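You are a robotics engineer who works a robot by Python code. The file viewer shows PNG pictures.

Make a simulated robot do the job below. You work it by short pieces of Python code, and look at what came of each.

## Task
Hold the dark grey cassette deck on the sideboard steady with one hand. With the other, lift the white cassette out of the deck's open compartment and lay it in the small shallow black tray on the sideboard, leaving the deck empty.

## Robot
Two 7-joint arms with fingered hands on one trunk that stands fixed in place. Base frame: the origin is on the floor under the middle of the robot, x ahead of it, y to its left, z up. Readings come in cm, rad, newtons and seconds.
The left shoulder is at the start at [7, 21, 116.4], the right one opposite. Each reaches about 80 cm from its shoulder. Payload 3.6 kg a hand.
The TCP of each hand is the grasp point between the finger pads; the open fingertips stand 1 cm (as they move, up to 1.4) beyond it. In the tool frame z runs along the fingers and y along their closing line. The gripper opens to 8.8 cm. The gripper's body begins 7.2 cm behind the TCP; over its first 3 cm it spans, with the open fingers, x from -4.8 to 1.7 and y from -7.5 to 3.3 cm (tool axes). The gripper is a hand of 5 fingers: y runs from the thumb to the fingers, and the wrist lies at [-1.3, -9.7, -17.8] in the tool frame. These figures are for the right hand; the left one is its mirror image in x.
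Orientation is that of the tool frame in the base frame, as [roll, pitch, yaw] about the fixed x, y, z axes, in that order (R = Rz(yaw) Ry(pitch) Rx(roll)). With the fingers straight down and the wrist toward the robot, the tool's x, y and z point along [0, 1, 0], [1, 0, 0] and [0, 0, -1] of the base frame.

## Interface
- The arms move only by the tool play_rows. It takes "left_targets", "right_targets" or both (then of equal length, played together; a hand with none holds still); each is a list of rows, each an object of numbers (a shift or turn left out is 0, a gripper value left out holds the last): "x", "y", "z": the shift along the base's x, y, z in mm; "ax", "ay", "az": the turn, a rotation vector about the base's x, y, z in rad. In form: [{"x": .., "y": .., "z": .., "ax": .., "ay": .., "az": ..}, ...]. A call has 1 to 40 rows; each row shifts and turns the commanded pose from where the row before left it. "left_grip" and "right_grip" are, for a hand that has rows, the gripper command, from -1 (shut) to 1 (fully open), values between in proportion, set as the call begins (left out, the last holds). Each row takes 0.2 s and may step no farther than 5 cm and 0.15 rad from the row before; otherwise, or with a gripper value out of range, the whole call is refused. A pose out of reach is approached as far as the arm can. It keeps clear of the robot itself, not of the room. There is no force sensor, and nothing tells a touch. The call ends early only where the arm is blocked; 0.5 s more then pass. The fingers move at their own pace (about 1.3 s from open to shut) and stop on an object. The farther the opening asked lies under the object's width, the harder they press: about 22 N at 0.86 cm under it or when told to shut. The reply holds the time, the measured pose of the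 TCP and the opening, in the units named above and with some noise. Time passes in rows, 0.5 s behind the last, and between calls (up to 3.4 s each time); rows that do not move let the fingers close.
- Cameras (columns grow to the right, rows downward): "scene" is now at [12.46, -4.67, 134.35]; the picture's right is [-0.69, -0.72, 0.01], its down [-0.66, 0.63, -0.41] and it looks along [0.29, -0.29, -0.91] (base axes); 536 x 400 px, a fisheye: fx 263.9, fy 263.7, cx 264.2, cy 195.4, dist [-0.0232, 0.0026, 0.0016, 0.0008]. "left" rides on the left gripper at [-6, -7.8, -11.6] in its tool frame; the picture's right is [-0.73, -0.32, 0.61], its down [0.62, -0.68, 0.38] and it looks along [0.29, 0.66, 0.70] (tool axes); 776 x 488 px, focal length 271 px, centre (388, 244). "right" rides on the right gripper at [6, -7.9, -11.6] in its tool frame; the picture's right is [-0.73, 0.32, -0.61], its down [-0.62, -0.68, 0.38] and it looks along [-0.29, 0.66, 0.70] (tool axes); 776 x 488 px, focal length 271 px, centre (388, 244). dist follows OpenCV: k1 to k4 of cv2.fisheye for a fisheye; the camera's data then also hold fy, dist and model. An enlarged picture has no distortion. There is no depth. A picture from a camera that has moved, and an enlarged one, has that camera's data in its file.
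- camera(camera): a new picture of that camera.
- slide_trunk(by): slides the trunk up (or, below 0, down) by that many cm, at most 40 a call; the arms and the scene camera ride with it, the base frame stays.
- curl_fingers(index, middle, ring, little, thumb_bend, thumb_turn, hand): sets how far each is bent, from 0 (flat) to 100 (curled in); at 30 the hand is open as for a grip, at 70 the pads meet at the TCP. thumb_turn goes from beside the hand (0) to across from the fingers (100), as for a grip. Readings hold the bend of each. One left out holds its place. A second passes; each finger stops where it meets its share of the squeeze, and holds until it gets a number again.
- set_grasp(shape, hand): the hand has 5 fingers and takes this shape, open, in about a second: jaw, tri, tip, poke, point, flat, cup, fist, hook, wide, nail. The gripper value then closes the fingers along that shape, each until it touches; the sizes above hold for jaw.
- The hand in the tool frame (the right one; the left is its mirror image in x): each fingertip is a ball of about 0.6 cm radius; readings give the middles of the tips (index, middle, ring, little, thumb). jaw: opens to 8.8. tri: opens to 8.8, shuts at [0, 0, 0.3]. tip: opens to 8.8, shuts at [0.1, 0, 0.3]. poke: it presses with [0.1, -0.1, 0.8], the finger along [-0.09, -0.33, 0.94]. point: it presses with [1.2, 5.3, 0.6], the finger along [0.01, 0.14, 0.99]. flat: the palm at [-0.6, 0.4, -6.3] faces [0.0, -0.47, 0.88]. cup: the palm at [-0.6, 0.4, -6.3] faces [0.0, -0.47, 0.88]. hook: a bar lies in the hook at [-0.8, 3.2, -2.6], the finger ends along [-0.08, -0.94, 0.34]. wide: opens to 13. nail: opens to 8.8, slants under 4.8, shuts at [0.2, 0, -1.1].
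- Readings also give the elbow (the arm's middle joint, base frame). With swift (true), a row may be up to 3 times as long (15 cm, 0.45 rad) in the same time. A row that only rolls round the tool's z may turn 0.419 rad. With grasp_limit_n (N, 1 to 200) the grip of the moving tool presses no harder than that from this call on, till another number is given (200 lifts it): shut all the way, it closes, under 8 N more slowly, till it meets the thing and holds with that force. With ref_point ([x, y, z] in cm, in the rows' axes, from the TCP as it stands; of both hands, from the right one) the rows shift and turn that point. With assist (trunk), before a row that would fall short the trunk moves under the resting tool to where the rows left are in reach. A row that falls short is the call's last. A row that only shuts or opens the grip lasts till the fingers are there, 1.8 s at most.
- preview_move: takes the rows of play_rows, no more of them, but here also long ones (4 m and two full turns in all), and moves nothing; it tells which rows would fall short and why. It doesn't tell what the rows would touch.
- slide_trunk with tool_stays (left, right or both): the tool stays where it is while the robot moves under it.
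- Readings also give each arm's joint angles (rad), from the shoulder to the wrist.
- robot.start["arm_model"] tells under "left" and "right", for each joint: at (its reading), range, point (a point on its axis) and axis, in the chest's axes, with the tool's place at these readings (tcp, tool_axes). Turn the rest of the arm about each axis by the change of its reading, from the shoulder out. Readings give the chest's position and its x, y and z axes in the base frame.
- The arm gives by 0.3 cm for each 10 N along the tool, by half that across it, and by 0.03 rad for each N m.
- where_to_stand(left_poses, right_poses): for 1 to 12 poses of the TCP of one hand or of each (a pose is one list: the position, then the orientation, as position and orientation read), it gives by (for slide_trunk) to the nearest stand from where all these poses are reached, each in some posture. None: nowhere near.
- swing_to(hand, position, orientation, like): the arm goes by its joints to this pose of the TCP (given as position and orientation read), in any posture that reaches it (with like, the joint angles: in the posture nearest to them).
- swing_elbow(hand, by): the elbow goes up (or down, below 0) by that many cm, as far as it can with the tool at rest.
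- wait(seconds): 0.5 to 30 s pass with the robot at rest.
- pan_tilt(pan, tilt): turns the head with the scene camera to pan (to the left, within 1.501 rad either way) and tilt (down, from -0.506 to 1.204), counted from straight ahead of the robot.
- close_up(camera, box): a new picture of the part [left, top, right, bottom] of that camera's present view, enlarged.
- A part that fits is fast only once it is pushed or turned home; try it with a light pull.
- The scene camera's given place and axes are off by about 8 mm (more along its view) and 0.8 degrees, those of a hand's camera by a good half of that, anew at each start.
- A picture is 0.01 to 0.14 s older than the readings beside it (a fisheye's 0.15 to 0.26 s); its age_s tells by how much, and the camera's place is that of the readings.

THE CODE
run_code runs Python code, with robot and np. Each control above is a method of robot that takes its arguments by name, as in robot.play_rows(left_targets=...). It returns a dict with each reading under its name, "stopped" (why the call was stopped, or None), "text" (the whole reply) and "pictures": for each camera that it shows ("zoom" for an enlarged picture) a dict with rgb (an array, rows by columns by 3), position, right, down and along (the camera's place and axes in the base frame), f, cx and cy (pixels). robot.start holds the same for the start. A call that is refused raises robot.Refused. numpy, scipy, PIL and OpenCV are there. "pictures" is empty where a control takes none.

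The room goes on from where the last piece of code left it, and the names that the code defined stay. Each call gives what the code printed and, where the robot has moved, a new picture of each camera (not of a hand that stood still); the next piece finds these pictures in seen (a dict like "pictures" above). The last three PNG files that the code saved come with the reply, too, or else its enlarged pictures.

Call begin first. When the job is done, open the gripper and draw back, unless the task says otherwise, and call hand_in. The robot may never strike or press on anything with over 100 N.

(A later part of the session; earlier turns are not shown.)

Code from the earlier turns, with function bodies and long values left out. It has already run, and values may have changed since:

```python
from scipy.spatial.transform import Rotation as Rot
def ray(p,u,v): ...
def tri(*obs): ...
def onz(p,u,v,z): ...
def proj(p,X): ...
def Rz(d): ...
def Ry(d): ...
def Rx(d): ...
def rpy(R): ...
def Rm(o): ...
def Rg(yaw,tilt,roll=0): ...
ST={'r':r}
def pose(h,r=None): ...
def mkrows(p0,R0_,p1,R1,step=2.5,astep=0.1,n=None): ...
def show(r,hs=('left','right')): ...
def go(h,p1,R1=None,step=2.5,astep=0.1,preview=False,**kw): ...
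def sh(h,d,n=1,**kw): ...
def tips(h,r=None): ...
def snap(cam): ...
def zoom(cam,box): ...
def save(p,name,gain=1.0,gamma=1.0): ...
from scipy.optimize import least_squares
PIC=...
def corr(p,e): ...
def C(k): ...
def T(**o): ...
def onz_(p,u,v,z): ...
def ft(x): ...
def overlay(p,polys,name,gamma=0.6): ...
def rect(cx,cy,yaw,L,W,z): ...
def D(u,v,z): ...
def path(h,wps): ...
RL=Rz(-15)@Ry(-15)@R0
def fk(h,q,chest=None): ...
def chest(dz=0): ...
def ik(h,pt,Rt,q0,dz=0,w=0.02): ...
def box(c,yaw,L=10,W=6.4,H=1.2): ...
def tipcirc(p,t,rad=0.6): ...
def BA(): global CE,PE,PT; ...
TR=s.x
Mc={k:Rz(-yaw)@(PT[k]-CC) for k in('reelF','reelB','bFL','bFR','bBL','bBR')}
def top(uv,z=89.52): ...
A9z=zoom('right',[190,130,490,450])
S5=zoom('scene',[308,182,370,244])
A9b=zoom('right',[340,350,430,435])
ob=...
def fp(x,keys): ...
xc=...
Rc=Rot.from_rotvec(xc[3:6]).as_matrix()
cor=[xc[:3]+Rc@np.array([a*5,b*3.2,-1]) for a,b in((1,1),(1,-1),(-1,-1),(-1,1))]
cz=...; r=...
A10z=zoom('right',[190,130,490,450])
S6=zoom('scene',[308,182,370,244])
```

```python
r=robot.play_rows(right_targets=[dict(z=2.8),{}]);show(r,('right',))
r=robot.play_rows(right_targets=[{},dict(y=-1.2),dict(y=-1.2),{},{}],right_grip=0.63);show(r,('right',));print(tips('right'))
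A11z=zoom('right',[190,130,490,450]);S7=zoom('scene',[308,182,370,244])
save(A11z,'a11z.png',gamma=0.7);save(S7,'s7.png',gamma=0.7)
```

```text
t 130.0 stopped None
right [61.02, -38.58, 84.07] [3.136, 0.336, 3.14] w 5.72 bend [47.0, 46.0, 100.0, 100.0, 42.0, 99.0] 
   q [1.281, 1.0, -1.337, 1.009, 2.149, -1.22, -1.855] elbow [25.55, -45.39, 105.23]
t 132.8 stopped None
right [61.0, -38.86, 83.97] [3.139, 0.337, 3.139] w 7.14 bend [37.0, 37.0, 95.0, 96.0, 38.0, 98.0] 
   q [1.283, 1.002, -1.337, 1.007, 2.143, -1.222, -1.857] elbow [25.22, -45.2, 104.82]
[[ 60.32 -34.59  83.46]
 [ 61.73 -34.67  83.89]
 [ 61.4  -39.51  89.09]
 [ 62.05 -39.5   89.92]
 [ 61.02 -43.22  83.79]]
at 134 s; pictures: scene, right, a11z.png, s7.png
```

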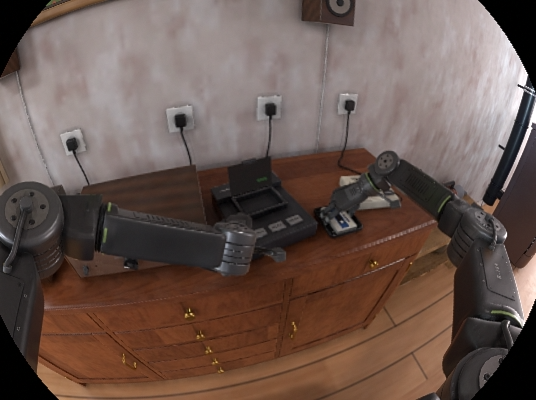

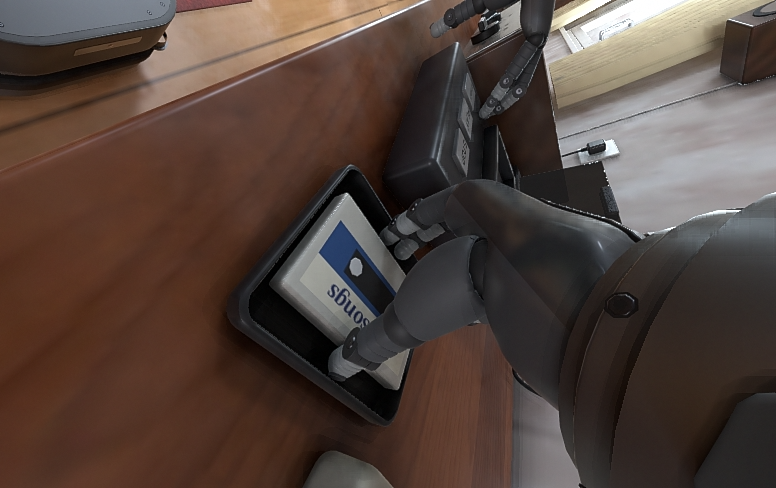

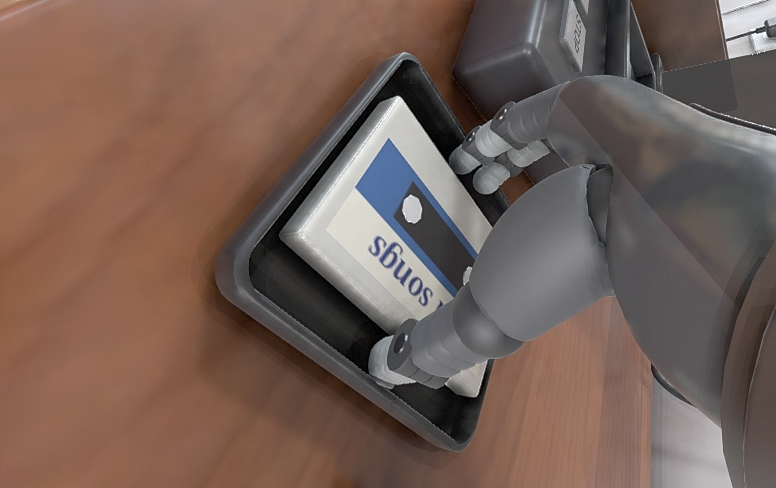

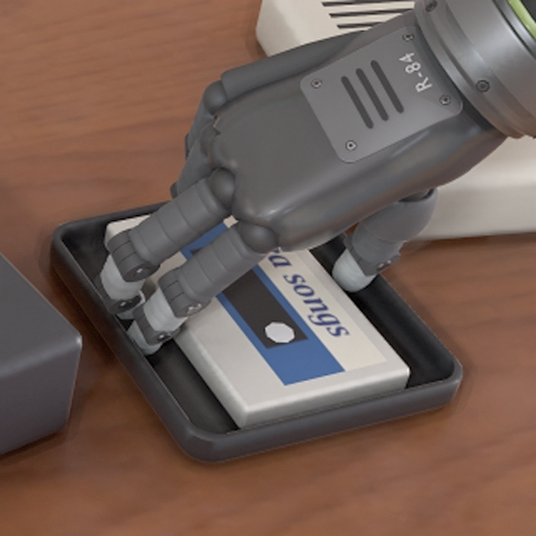

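```python
r=sh('right',[0,0,2.4],n=4)
r=sh('right',[-1,0,7],n=4)
r=robot.play_rows(right_targets=[{}]*2,right_grip=1);ST['r']=r
r=sh('left',[0,0,2.4],n=4)
r=sh('left',[-3,0,9],n=5)
r=robot.wait(seconds=0.5);show(r)
A12=zoom('right',[100,150,420,430])
save(A12,'a12.png',gamma=0.7)
```

```text
t 137.3 stopped None
right [61.07, -38.97, 86.44] [-3.141, 0.338, -3.141] w 7.05 bend [38.0, 37.0, 95.0, 96.0, 38.0, 98.0] 
   q [1.335, 1.016, -1.358, 1.028, 2.147, -1.244, -1.826] elbow [24.99, -45.66, 106.54]
t 139.0 stopped None
right [60.0, -39.1, 93.31] [-3.139, 0.335, -3.141] w 7.05 bend [38.0, 37.0, 95.0, 96.0, 38.0, 98.0] 
   q [1.443, 1.077, -1.314, 1.124, 2.103, -1.349, -1.696] elbow [24.13, -46.37, 108.76]
t 142.2 stopped None
left [57.22, -11.78, 88.52] [2.881, -0.002, 1.311] w 8.1 bend [30.0, 30.0, 30.0, 30.0, 35.0, 97.0] 
   q [1.822, 0.023, -2.051, 1.642, -2.395, 1.042, -1.351] elbow [37.09, 18.93, 116.66]
t 144.0 stopped None
left [54.37, -11.8, 97.5] [2.881, -0.004, 1.309] w 8.1 bend [30.0, 30.0, 30.0, 30.0, 35.0, 97.0] 
   q [2.021, 0.079, -1.922, 1.775, -2.176, 1.129, -1.436] elbow [35.44, 20.77, 122.11]
t 144.7 stopped None
left [54.39, -11.78, 97.51] [2.881, -0.004, 1.309] w 8.1 bend [30.0, 30.0, 30.0, 30.0, 35.0, 97.0] 
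   q [2.021, 0.08, -1.922, 1.775, -2.176, 1.129, -1.436] elbow [35.44, 20.77, 122.11]
right [60.12, -39.18, 93.25] [-3.141, 0.335, 3.142] w 8.8 bend [30.0, 30.0, 95.0, 96.0, 30.0, 97.0] 
   q [1.44, 1.075, -1.29, 1.126, 2.089, -1.363, -1.686] elbow [23.68, -46.61, 108.29]
at 146 s; pictures: scene, right, left, a12.png
```

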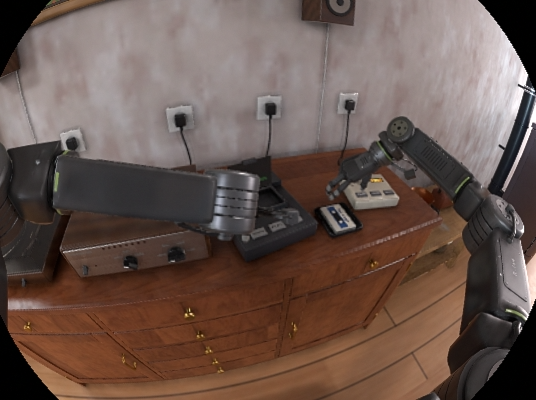

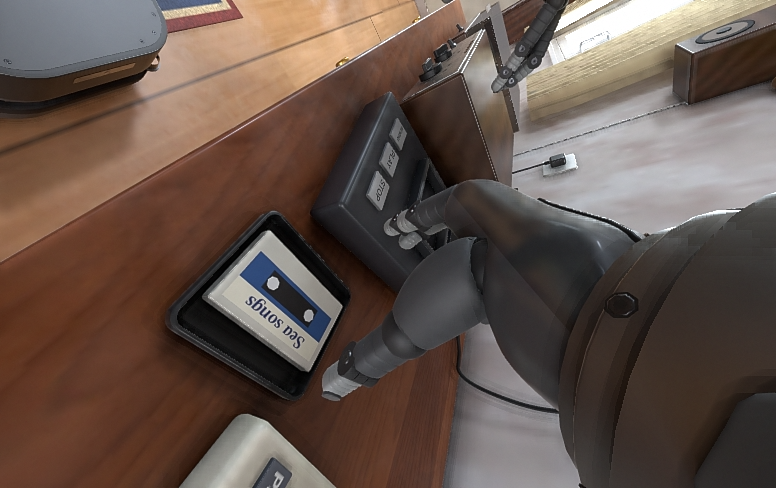

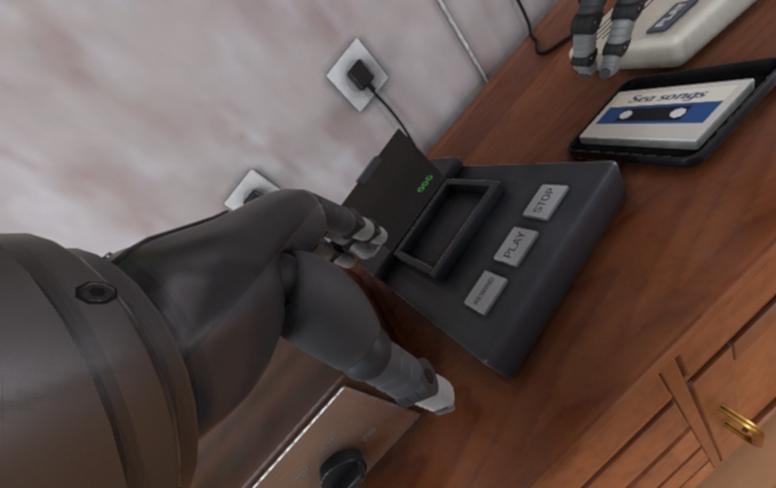

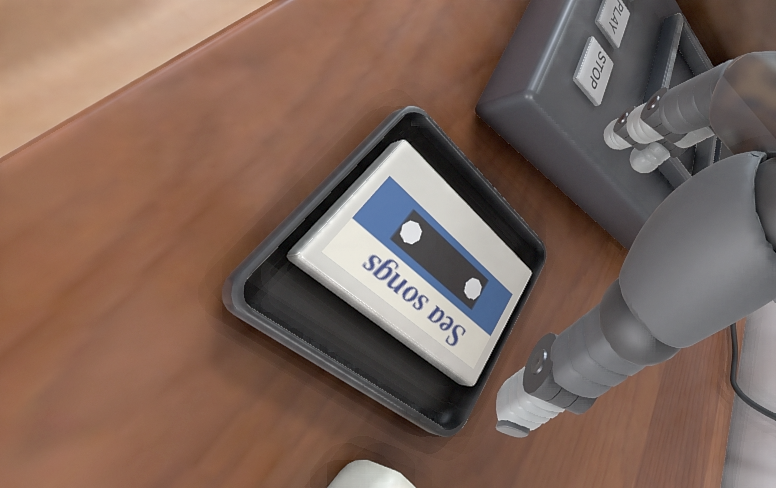

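```python
r=go('left',[50,-3,108],RL)
r=go('right',[54,-40,103],Rg(0,30))
r=robot.wait(seconds=1);show(r)
S8=zoom('scene',[200,140,410,280]);S9=zoom('scene',[308,185,370,247]);save(S8,'s8.png',gamma=0.8);save(S9,'s9.png',gamma=0.7)
```

```text
t 149.4 stopped None
left [49.93, -3.03, 107.8] [2.878, 0.005, 1.309] w 8.1 bend [30.0, 30.0, 30.0, 30.0, 35.0, 97.0] 
   q [2.258, 0.414, -1.787, 2.056, -1.93, 1.196, -1.597] elbow [30.27, 30.55, 127.17]
t 151.4 stopped None
right [54.0, -39.68, 103.13] [-3.14, 0.518, -3.14] w 8.8 bend [30.0, 30.0, 95.0, 96.0, 30.0, 97.0] 
   q [1.609, 1.353, -1.264, 1.503, 2.135, -1.335, -1.574] elbow [16.06, -49.9, 110.02]
t 152.8 stopped None
left [50.02, -2.98, 107.79] [2.878, 0.005, 1.311] w 8.1 bend [30.0, 30.0, 30.0, 30.0, 35.0, 97.0] 
   q [2.257, 0.415, -1.785, 2.056, -1.927, 1.197, -1.602] elbow [30.18, 30.97, 126.98]
right [54.04, -39.71, 103.03] [-3.138, 0.525, -3.141] w 8.8 bend [30.0, 30.0, 95.0, 96.0, 30.0, 97.0] 
   q [1.607, 1.358, -1.264, 1.51, 2.133, -1.328, -1.578] elbow [16.32, -50.24, 110.27]
at 154 s; pictures: scene, right, left, s8.png, s9.png
```

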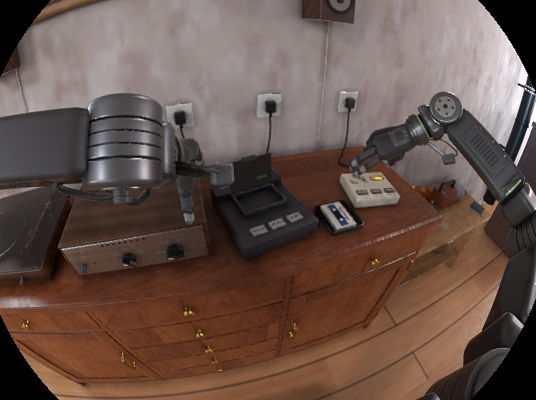

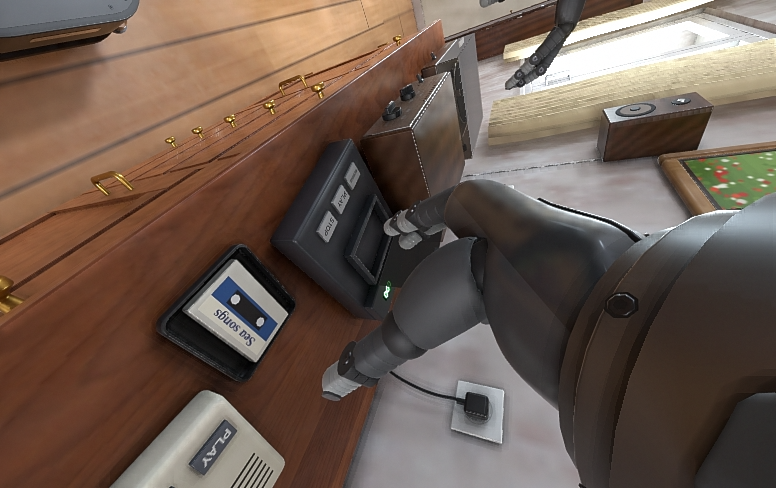

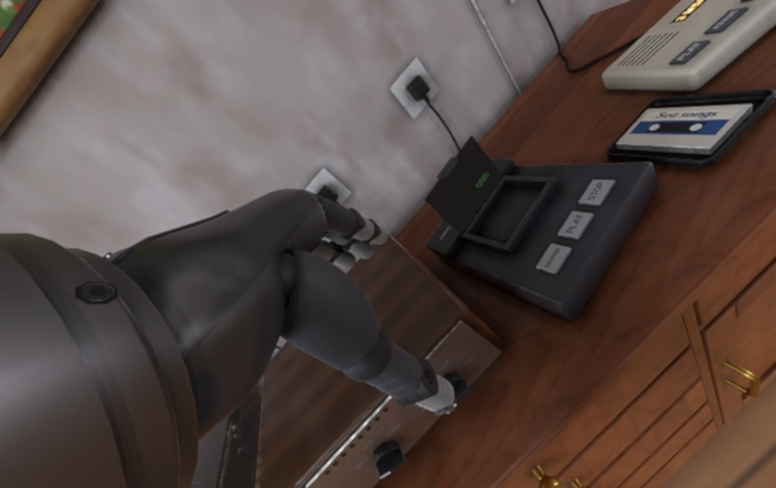

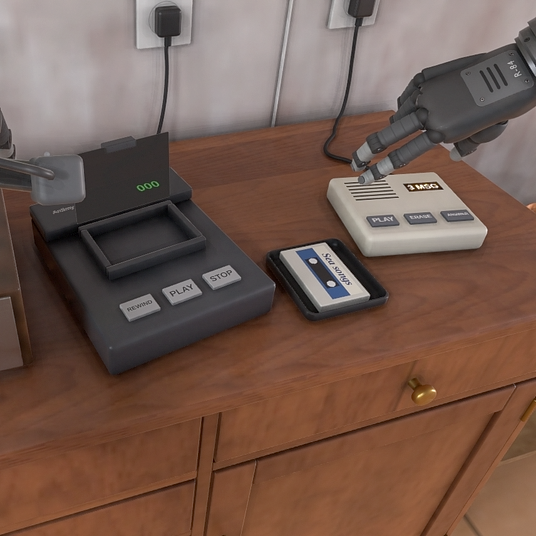

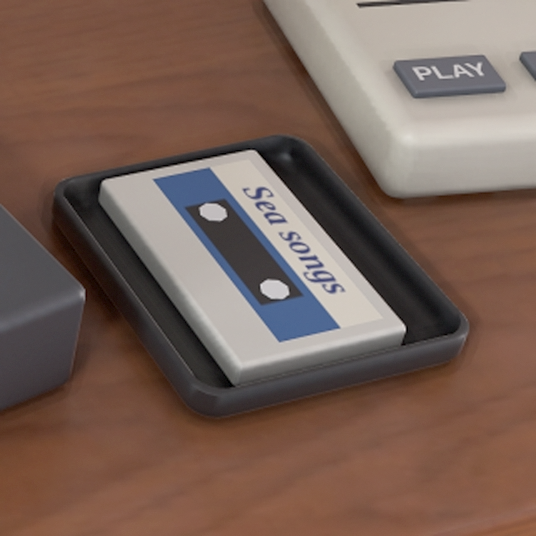

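Request:
hand_in()

```text
Handed in.
```

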